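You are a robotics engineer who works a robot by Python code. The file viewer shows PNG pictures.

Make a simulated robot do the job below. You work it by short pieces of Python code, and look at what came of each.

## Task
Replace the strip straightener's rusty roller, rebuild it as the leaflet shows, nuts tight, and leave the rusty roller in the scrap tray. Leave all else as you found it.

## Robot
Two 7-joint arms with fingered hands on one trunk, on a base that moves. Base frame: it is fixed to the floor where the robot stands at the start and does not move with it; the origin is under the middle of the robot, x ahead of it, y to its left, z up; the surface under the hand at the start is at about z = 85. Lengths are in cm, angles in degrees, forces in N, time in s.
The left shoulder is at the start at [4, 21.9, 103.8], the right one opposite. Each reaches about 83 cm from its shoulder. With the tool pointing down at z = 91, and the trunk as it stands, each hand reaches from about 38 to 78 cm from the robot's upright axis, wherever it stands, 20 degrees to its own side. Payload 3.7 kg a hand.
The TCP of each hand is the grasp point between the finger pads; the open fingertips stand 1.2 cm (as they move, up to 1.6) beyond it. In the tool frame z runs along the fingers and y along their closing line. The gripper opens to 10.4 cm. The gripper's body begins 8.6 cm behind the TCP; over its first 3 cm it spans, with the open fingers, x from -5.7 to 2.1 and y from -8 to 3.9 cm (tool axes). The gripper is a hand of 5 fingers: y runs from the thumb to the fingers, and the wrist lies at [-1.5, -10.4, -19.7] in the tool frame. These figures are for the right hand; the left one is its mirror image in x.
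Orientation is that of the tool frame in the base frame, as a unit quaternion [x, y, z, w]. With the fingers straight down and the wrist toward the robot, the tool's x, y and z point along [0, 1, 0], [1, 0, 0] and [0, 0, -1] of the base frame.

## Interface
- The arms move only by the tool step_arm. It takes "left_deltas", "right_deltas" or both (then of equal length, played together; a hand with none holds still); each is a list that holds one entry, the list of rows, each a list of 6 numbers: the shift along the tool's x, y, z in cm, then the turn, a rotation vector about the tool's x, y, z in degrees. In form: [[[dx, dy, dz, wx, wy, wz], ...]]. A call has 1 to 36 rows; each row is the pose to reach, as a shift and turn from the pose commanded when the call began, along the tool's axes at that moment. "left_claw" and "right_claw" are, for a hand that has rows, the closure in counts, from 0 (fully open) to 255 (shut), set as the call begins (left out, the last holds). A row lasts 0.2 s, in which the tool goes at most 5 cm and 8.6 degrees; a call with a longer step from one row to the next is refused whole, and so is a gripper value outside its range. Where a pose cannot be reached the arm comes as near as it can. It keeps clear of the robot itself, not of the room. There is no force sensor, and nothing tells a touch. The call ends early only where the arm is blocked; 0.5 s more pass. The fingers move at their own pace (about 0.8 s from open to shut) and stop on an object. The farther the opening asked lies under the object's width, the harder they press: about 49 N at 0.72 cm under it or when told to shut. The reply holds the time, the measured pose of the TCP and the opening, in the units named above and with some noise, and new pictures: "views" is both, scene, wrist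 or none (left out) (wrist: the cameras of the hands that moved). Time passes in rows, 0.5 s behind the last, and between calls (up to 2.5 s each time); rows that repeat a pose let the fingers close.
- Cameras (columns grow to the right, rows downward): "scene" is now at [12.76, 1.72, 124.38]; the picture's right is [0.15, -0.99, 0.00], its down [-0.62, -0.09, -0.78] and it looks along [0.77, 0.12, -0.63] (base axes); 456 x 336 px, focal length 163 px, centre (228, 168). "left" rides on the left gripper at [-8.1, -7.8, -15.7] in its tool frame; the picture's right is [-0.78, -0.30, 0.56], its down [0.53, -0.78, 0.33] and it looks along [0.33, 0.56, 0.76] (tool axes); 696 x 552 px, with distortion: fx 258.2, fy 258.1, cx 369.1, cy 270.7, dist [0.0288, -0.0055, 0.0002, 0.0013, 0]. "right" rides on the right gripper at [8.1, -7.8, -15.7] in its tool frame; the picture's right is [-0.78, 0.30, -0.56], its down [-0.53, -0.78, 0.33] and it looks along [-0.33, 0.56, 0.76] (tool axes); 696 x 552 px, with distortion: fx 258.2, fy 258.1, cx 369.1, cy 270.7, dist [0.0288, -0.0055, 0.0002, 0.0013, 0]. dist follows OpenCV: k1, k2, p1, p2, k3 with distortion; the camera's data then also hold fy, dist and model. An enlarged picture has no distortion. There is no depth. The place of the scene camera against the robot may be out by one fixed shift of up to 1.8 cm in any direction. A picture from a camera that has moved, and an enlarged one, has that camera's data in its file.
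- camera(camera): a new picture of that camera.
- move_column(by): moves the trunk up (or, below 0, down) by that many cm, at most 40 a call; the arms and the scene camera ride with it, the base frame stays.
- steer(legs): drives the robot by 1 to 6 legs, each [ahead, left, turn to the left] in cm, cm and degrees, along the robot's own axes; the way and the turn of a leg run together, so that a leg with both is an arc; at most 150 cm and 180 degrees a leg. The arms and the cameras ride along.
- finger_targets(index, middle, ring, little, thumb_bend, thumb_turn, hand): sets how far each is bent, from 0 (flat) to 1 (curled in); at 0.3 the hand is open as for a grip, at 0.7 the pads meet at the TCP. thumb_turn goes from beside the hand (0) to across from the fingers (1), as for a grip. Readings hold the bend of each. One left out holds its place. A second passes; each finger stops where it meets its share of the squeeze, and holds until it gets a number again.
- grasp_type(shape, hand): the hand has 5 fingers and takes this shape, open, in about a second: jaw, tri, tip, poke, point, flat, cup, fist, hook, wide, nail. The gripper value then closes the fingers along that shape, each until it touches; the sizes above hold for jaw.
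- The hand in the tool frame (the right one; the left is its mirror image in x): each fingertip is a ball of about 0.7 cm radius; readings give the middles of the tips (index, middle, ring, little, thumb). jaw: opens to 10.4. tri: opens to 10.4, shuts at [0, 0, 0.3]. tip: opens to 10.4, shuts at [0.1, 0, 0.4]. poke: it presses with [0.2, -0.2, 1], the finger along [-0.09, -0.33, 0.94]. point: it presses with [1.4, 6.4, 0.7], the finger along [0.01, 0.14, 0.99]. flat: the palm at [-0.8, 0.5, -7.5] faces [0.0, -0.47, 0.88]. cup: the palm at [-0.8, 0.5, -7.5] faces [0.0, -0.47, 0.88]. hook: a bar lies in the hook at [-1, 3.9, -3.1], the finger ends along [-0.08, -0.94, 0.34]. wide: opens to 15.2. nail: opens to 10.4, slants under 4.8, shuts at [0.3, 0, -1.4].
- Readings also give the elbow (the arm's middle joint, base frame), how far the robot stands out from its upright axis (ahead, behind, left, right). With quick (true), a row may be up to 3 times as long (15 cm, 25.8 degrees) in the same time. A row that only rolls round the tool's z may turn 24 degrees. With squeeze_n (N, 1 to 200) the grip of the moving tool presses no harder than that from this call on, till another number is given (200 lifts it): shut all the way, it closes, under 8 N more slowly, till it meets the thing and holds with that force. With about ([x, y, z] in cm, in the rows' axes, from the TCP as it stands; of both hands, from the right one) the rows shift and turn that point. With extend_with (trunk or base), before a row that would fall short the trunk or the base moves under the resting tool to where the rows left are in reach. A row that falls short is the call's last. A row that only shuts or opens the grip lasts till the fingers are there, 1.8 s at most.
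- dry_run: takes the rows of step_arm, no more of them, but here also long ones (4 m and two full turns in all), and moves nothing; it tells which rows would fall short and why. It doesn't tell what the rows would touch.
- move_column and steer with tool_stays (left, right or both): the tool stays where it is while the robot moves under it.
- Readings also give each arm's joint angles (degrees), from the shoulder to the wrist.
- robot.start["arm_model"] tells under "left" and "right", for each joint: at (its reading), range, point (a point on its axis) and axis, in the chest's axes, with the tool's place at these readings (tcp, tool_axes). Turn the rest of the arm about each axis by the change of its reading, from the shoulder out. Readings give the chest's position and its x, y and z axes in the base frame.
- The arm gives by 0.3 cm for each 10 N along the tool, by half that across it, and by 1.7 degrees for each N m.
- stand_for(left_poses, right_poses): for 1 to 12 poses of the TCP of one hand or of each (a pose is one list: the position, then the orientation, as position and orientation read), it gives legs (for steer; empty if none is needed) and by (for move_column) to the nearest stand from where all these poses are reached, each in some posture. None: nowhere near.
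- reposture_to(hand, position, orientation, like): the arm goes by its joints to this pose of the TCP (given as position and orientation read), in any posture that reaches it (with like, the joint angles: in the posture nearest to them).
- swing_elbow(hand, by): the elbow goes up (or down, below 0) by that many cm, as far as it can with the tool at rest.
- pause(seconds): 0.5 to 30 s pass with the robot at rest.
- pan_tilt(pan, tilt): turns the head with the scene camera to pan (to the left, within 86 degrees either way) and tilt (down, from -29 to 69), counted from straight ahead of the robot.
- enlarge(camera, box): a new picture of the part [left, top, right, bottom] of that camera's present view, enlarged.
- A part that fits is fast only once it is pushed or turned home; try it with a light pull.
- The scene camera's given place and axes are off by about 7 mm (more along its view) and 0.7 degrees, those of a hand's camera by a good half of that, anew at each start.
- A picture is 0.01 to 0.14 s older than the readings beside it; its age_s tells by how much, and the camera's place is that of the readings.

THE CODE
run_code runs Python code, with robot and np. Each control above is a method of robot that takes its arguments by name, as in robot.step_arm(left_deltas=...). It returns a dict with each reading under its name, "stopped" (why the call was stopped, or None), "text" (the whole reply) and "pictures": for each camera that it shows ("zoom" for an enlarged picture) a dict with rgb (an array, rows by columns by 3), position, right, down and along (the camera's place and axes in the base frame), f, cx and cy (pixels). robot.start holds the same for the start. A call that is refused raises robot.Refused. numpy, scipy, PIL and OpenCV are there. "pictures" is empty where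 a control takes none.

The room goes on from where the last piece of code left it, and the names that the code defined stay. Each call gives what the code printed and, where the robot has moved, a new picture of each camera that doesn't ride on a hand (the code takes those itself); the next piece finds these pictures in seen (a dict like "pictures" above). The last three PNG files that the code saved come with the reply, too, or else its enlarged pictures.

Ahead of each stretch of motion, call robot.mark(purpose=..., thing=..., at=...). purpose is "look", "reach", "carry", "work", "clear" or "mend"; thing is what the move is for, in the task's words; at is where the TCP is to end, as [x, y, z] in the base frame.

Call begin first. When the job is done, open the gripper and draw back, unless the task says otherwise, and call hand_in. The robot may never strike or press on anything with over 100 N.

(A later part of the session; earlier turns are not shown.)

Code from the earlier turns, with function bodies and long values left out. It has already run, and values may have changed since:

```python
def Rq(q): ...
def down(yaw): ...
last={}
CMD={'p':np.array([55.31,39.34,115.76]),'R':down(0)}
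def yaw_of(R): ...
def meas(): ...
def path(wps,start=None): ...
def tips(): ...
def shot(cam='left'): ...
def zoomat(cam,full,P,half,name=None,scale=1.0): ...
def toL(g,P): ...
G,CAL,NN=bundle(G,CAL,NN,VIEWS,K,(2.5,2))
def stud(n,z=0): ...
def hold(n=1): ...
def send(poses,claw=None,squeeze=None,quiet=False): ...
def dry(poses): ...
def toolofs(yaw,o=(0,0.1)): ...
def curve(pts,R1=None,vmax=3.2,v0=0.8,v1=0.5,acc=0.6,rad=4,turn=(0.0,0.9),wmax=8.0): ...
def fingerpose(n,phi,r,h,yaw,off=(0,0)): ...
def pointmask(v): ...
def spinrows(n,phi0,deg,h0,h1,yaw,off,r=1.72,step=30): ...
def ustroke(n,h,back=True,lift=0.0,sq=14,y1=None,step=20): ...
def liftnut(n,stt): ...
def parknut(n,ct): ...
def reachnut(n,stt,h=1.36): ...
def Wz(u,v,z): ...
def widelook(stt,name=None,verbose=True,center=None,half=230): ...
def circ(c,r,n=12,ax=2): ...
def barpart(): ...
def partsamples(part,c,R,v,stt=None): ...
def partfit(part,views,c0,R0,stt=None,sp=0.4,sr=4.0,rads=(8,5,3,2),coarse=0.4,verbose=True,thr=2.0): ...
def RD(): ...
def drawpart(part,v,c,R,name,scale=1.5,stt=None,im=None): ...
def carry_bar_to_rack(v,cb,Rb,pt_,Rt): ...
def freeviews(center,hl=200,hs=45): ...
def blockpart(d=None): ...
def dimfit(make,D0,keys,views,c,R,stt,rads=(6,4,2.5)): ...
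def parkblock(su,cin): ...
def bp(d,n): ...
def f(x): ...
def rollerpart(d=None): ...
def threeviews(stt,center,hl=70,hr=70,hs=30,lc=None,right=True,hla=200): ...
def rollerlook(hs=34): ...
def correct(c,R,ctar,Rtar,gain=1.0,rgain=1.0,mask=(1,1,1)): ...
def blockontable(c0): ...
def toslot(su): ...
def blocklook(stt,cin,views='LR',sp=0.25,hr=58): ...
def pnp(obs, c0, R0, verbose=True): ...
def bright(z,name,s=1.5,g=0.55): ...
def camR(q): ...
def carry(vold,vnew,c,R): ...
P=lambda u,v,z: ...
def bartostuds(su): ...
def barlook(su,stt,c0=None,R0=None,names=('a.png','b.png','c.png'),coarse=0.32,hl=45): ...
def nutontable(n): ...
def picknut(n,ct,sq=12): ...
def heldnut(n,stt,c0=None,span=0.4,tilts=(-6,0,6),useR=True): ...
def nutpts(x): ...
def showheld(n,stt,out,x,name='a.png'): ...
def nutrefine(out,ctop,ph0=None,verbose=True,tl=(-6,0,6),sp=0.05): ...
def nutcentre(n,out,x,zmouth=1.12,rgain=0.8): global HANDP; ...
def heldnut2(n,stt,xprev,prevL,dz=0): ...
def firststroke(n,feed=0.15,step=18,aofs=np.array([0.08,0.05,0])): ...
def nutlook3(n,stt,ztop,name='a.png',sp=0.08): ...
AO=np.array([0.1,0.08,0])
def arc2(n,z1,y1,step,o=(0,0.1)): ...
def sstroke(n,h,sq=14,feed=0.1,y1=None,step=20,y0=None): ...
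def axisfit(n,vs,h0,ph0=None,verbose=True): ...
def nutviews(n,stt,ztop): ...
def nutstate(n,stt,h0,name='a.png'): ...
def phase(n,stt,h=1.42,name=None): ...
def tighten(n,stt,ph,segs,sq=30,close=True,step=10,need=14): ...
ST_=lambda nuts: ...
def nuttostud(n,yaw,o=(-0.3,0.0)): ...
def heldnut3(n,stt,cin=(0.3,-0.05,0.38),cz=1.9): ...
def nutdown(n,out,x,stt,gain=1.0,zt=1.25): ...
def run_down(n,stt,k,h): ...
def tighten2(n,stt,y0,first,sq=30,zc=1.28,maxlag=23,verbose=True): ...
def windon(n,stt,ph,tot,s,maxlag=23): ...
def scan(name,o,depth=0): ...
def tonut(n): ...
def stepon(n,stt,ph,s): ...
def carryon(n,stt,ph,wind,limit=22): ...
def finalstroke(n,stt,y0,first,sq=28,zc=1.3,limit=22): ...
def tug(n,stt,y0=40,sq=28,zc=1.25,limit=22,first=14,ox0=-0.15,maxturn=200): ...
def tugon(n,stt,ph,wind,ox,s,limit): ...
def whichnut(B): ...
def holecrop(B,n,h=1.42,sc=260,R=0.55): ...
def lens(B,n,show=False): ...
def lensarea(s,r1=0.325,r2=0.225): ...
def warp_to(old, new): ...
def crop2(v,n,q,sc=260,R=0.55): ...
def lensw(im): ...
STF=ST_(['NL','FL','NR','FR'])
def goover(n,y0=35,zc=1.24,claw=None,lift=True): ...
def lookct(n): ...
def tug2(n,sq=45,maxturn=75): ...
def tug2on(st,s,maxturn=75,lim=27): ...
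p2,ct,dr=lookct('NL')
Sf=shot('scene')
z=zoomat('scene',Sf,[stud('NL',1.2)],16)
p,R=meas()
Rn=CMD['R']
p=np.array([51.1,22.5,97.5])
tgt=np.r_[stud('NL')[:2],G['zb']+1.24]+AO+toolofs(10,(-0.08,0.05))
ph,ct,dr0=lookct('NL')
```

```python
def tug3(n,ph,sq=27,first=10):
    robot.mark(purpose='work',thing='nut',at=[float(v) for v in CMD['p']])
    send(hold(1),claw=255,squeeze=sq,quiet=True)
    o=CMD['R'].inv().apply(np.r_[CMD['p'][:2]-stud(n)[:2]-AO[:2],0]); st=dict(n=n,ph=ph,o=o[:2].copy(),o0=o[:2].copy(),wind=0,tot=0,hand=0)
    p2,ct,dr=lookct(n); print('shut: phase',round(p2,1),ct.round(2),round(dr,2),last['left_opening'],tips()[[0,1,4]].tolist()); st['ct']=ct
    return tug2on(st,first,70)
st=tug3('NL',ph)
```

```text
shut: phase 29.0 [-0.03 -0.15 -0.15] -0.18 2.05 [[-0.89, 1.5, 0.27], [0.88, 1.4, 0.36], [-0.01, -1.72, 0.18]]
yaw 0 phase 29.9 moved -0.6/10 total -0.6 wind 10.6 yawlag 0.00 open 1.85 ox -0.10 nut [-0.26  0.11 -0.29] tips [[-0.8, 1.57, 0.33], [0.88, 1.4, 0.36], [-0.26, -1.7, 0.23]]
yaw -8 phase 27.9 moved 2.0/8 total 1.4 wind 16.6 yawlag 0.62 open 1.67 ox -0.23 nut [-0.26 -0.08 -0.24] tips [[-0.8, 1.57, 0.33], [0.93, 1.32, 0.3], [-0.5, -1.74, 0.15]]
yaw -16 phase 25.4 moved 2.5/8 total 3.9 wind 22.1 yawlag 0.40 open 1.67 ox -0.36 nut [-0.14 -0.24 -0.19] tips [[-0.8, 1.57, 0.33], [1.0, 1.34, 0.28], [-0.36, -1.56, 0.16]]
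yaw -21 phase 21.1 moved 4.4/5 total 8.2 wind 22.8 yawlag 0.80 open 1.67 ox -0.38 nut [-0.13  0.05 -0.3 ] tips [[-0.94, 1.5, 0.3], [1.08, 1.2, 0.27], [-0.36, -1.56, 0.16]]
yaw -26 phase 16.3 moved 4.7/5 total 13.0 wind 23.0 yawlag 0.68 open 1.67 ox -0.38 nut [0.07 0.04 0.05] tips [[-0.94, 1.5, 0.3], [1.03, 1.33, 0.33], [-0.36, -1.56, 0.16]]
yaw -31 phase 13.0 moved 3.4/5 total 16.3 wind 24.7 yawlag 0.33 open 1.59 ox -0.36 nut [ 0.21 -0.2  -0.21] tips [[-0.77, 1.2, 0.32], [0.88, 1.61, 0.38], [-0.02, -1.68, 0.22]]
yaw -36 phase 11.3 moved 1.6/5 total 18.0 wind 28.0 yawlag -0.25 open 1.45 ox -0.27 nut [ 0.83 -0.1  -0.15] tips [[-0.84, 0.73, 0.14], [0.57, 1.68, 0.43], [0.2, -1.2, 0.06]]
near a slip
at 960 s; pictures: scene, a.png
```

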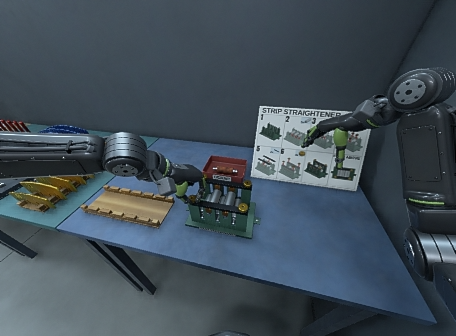

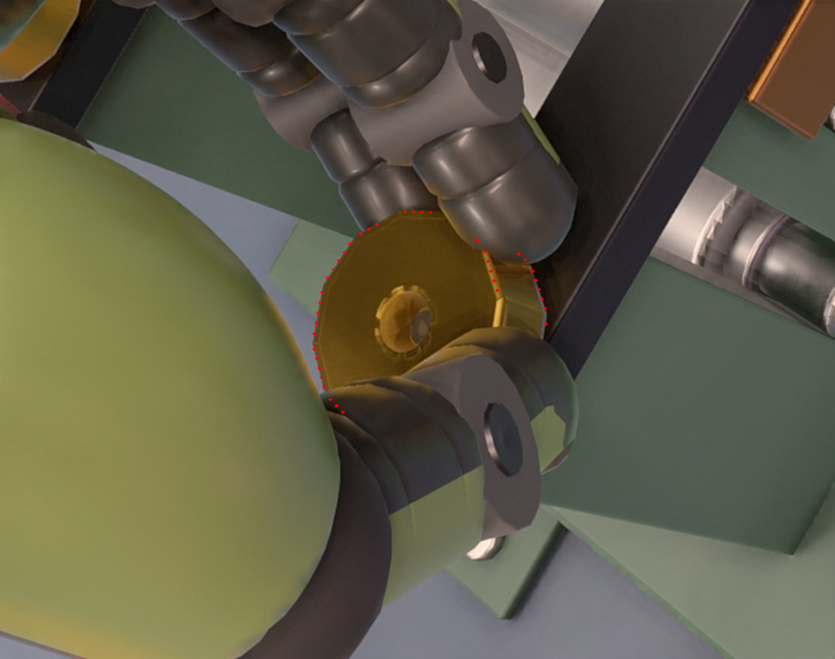

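```python
print(CMD)
print(meas())
print(np.round(tips(),2))
```

```text
{'p': array([50.389, 20.972, 97.232]), 'R': Rotation.from_matrix(array([[ 0.588,  0.809,  0.   ],
                            [ 0.809, -0.588,  0.   ],
                            [ 0.   ,  0.   , -1.   ]]))}
(array([50.  , 20.4 , 97.25]), Rotation.from_matrix(array([[ 0.591,  0.806, -0.003],
                            [ 0.806, -0.591, -0.008],
                            [-0.008,  0.003, -1.   ]])))
[[-0.84  0.73  0.14]
 [ 0.57  1.68  0.43]
 [ 2.44 -0.38 -6.47]
 [ 3.7  -0.65 -7.12]
 [ 0.2  -1.2   0.06]]
at 960 s; pictures: none, as the robot has not moved
```

```python
r=robot.camera(camera='left')
from PIL import Image
im=r['pictures']['left']['rgb']
Image.fromarray(im).resize((1044,828)).save('l.png')
```

```text
at 960 s; pictures: l.png
```

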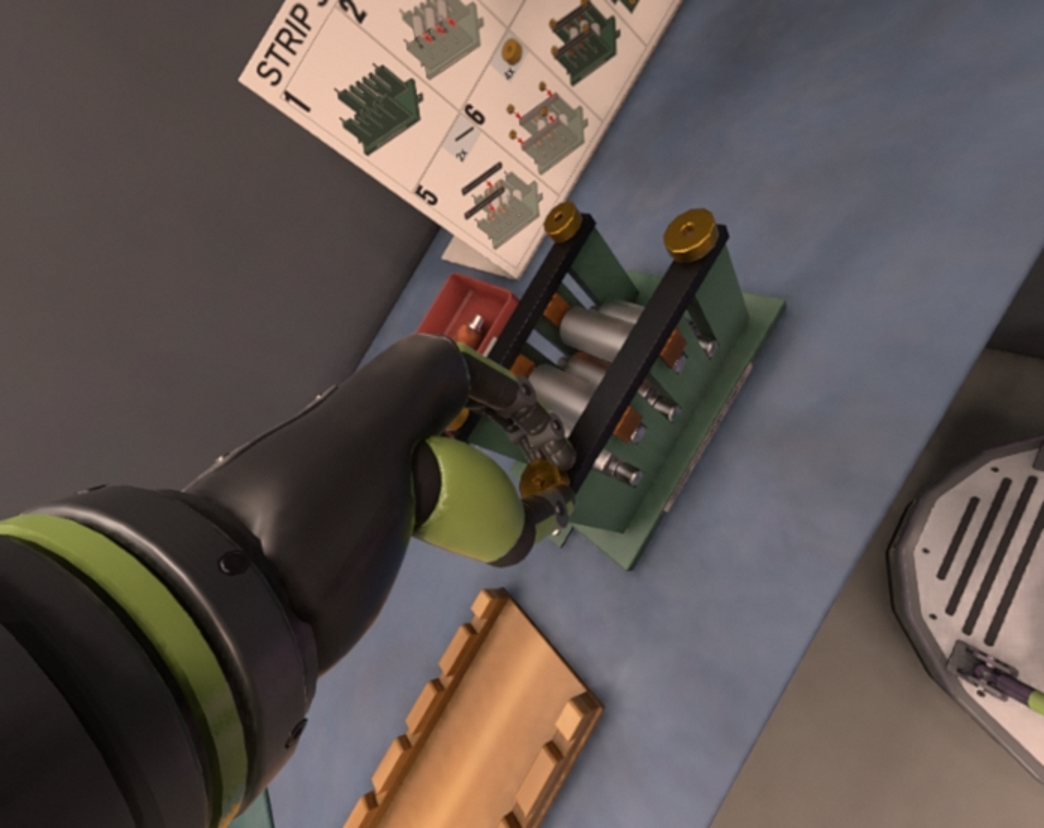

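```python
robot.mark(purpose='clear',thing='nut',at=[float(v) for v in CMD['p']])
send(hold(1),claw=150)
print(np.round(tips(),2)); print(meas()[0]-CMD['p'])
print(lookct('NL'))
```

```text
t=961.8 cmd [50.39 20.97 97.23] yaw -36.0 | meas-cmd [ 0.    0.06 -0.1 ] [-0.26  0.25 -0.1 ] | open 4.27 | q [125, 59, -124, 127, 82, -45, 35] chest z 113.61
[[-0.9   2.93  0.41]
 [ 0.9   2.93  0.42]
 [ 2.53 -0.73 -5.47]
 [ 3.67 -0.78 -6.27]
 [ 0.05 -3.05  0.31]]
[ 0.001  0.058 -0.102]
(np.float64(13.65744914420386), array([ 0.025, -0.049, -0.194]), np.float64(-0.1008379902430762))
at 962 s; pictures: scene, a.png
```

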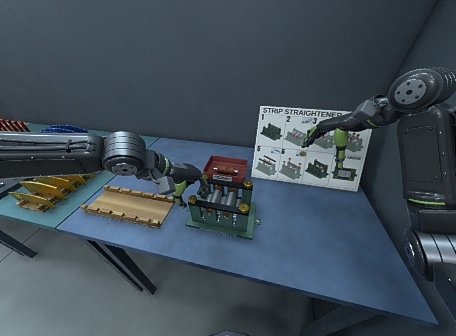

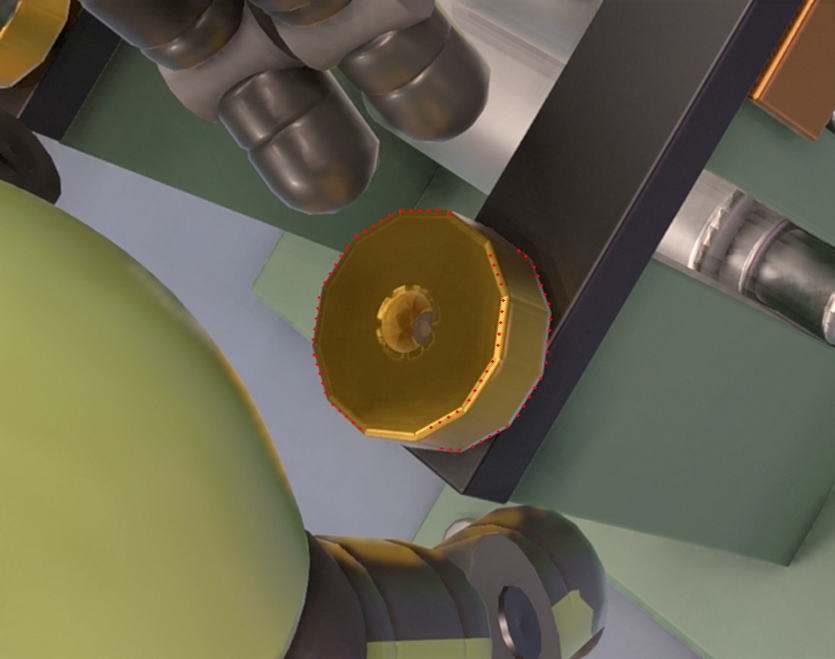

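```python
p0=CMD['p'].copy(); tgt=np.array([48,31,108.])
robot.mark(purpose='clear',thing='strip straightener',at=[float(v) for v in tgt])
rows=curve([p0+[0,0,7],tgt],down(-25),rad=[3],vmax=2.6,v0=0.6,v1=0.5,acc=0.55,turn=(0.2,0.95))
t=dry(rows); print(t[:200]); print(len(rows), [np.round(r[0],1).tolist() for r in rows[:5]])
assert t.startswith('every')
send(rows[:4],quiet=True); send(rows[4:],claw=0)
r=robot.camera(camera='left'); Image.fromarray(r['pictures']['left']['rgb']).resize((1044,828)).save('l.png')
z=robot.enlarge(camera='scene',box=[170,140,280,250]); Image.fromarray(z['pictures']['zoom']['rgb']).save('z.png')
```

```text
every row is in reach
10 [[50.4, 21.0, 98.1], [50.4, 21.0, 99.4], [50.4, 21.0, 101.2], [50.3, 21.5, 103.5], [49.8, 23.3, 105.1]]
t=965.4 cmd [ 48.  31. 108.] yaw -25.0 | meas-cmd [ 0.06  0.02 -0.18] [-0.28  0.23 -0.07] | open 9.76 | q [141, 76, -116, 124, 99, -69, 23] chest z 113.64
at 966 s; pictures: scene, l.png, z.png
```

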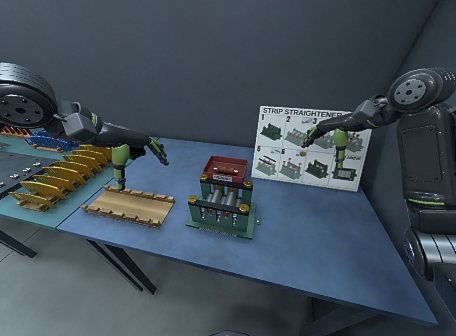

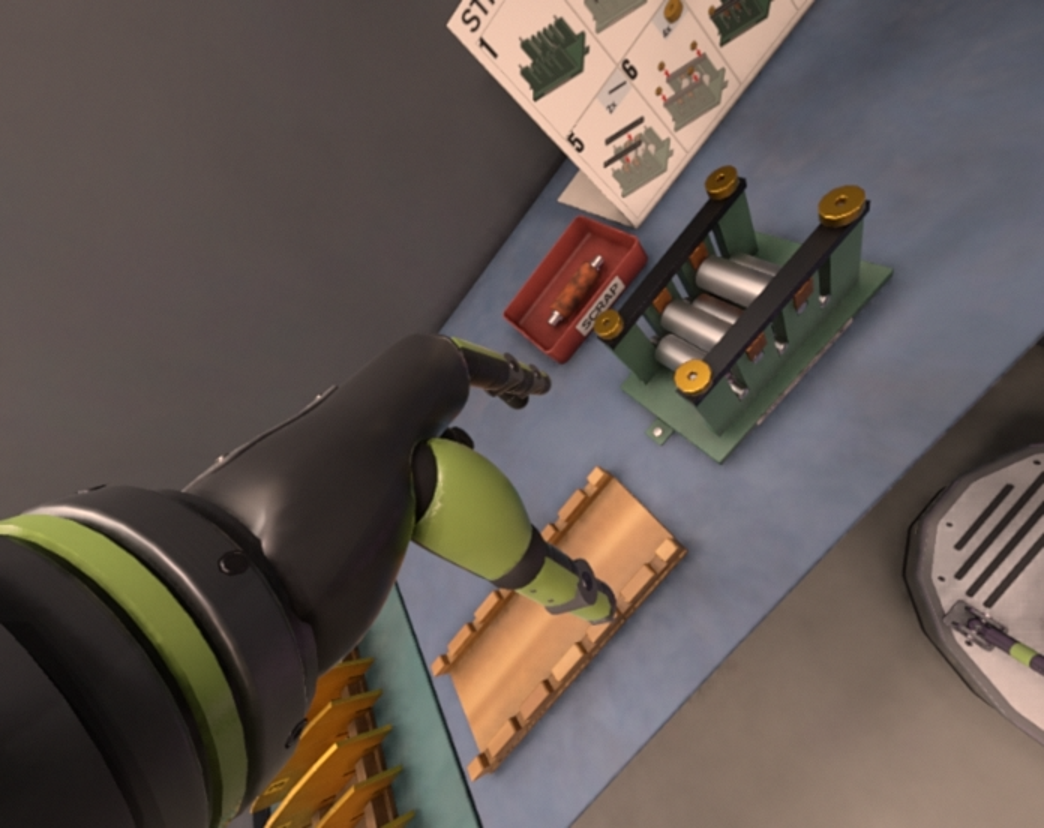

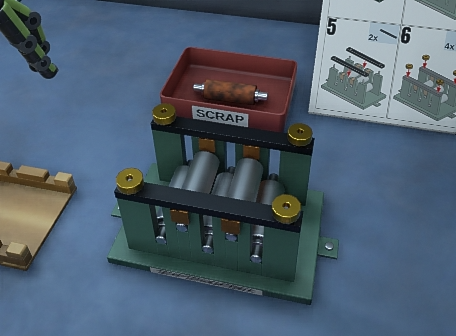

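```python
def sv(z,n,s=2):
    im=z['pictures']['zoom']['rgb']; Image.fromarray(im).resize((int(im.shape[1]*s),int(im.shape[0]*s)),Image.LANCZOS).save(n)
sv(robot.enlarge(camera='scene',box=[180,168,266,242]),'z1.png')
sv(robot.enlarge(camera='left',box=[380,100,610,310]),'z2.png',1.4)
sv(robot.enlarge(camera='scene',box=[245,100,375,198]),'z3.png')
```

```text
at 970 s; pictures: z1.png, z2.png, z3.png
```

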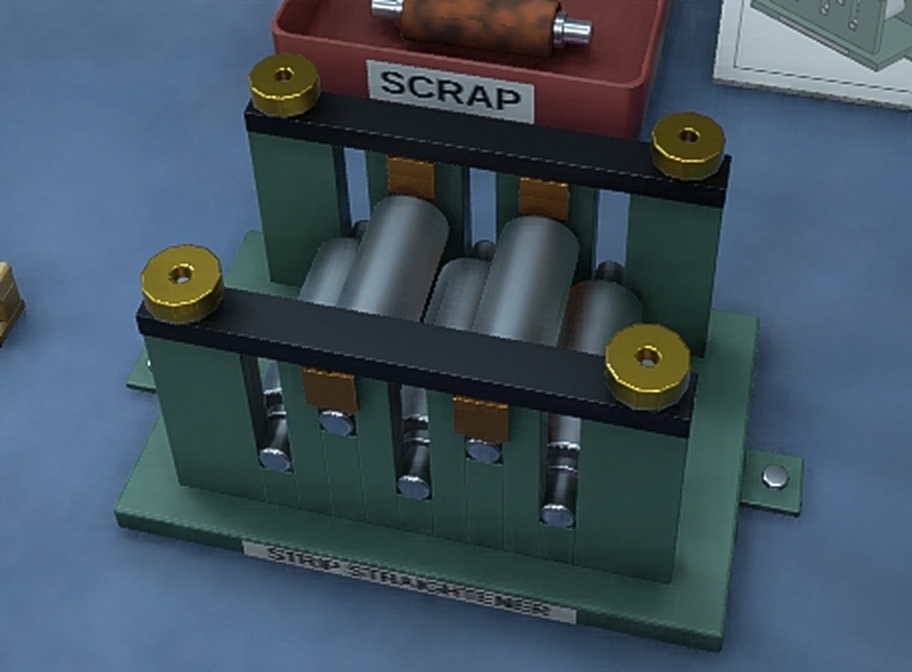

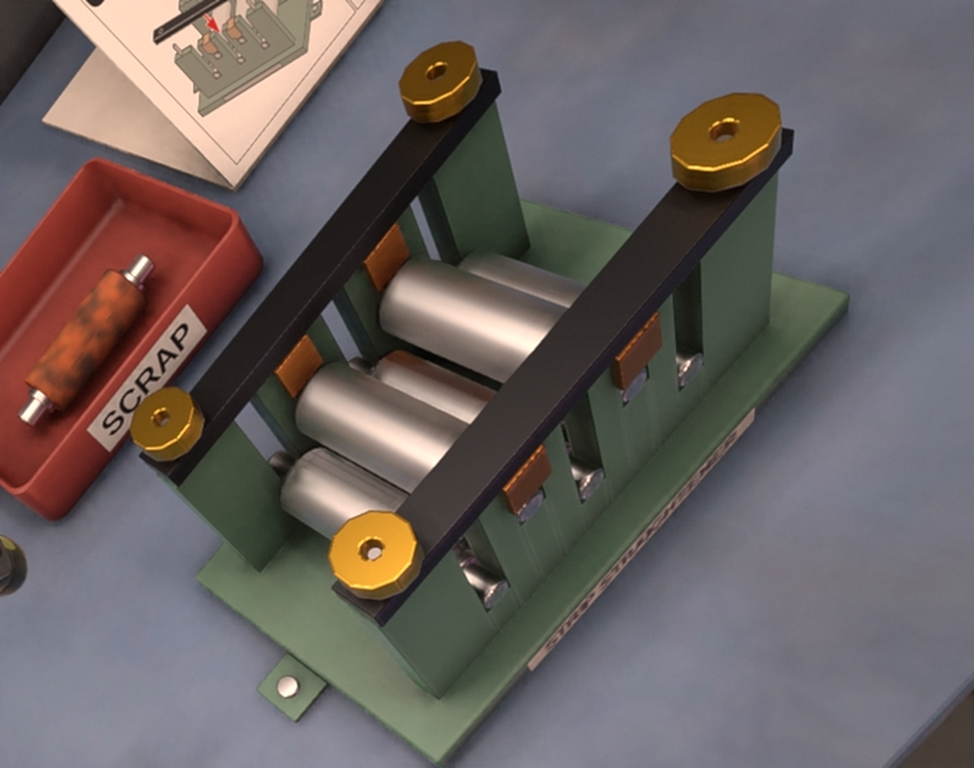

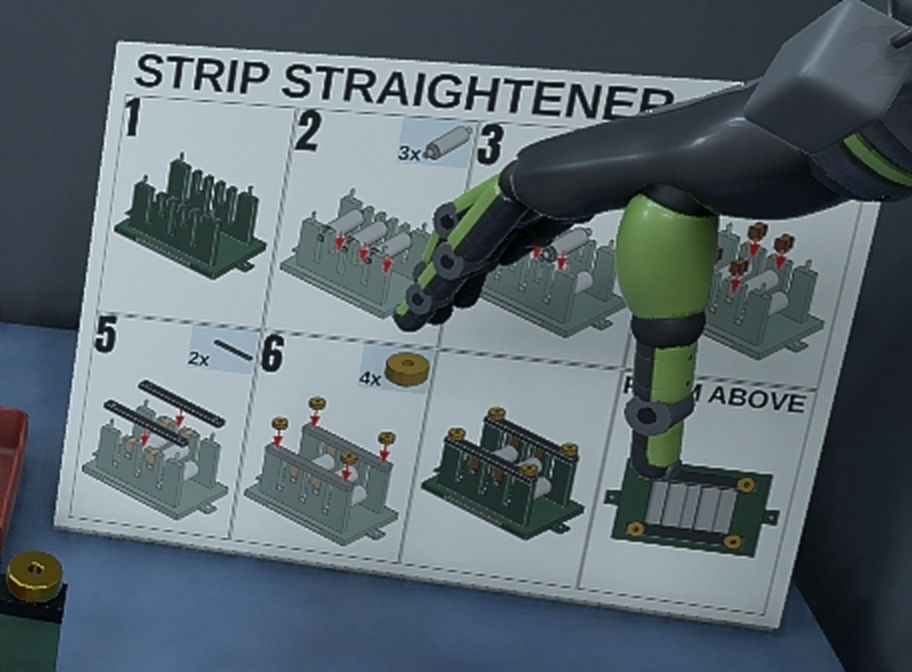

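Request:
hand_in()

```text
Handed in.
```

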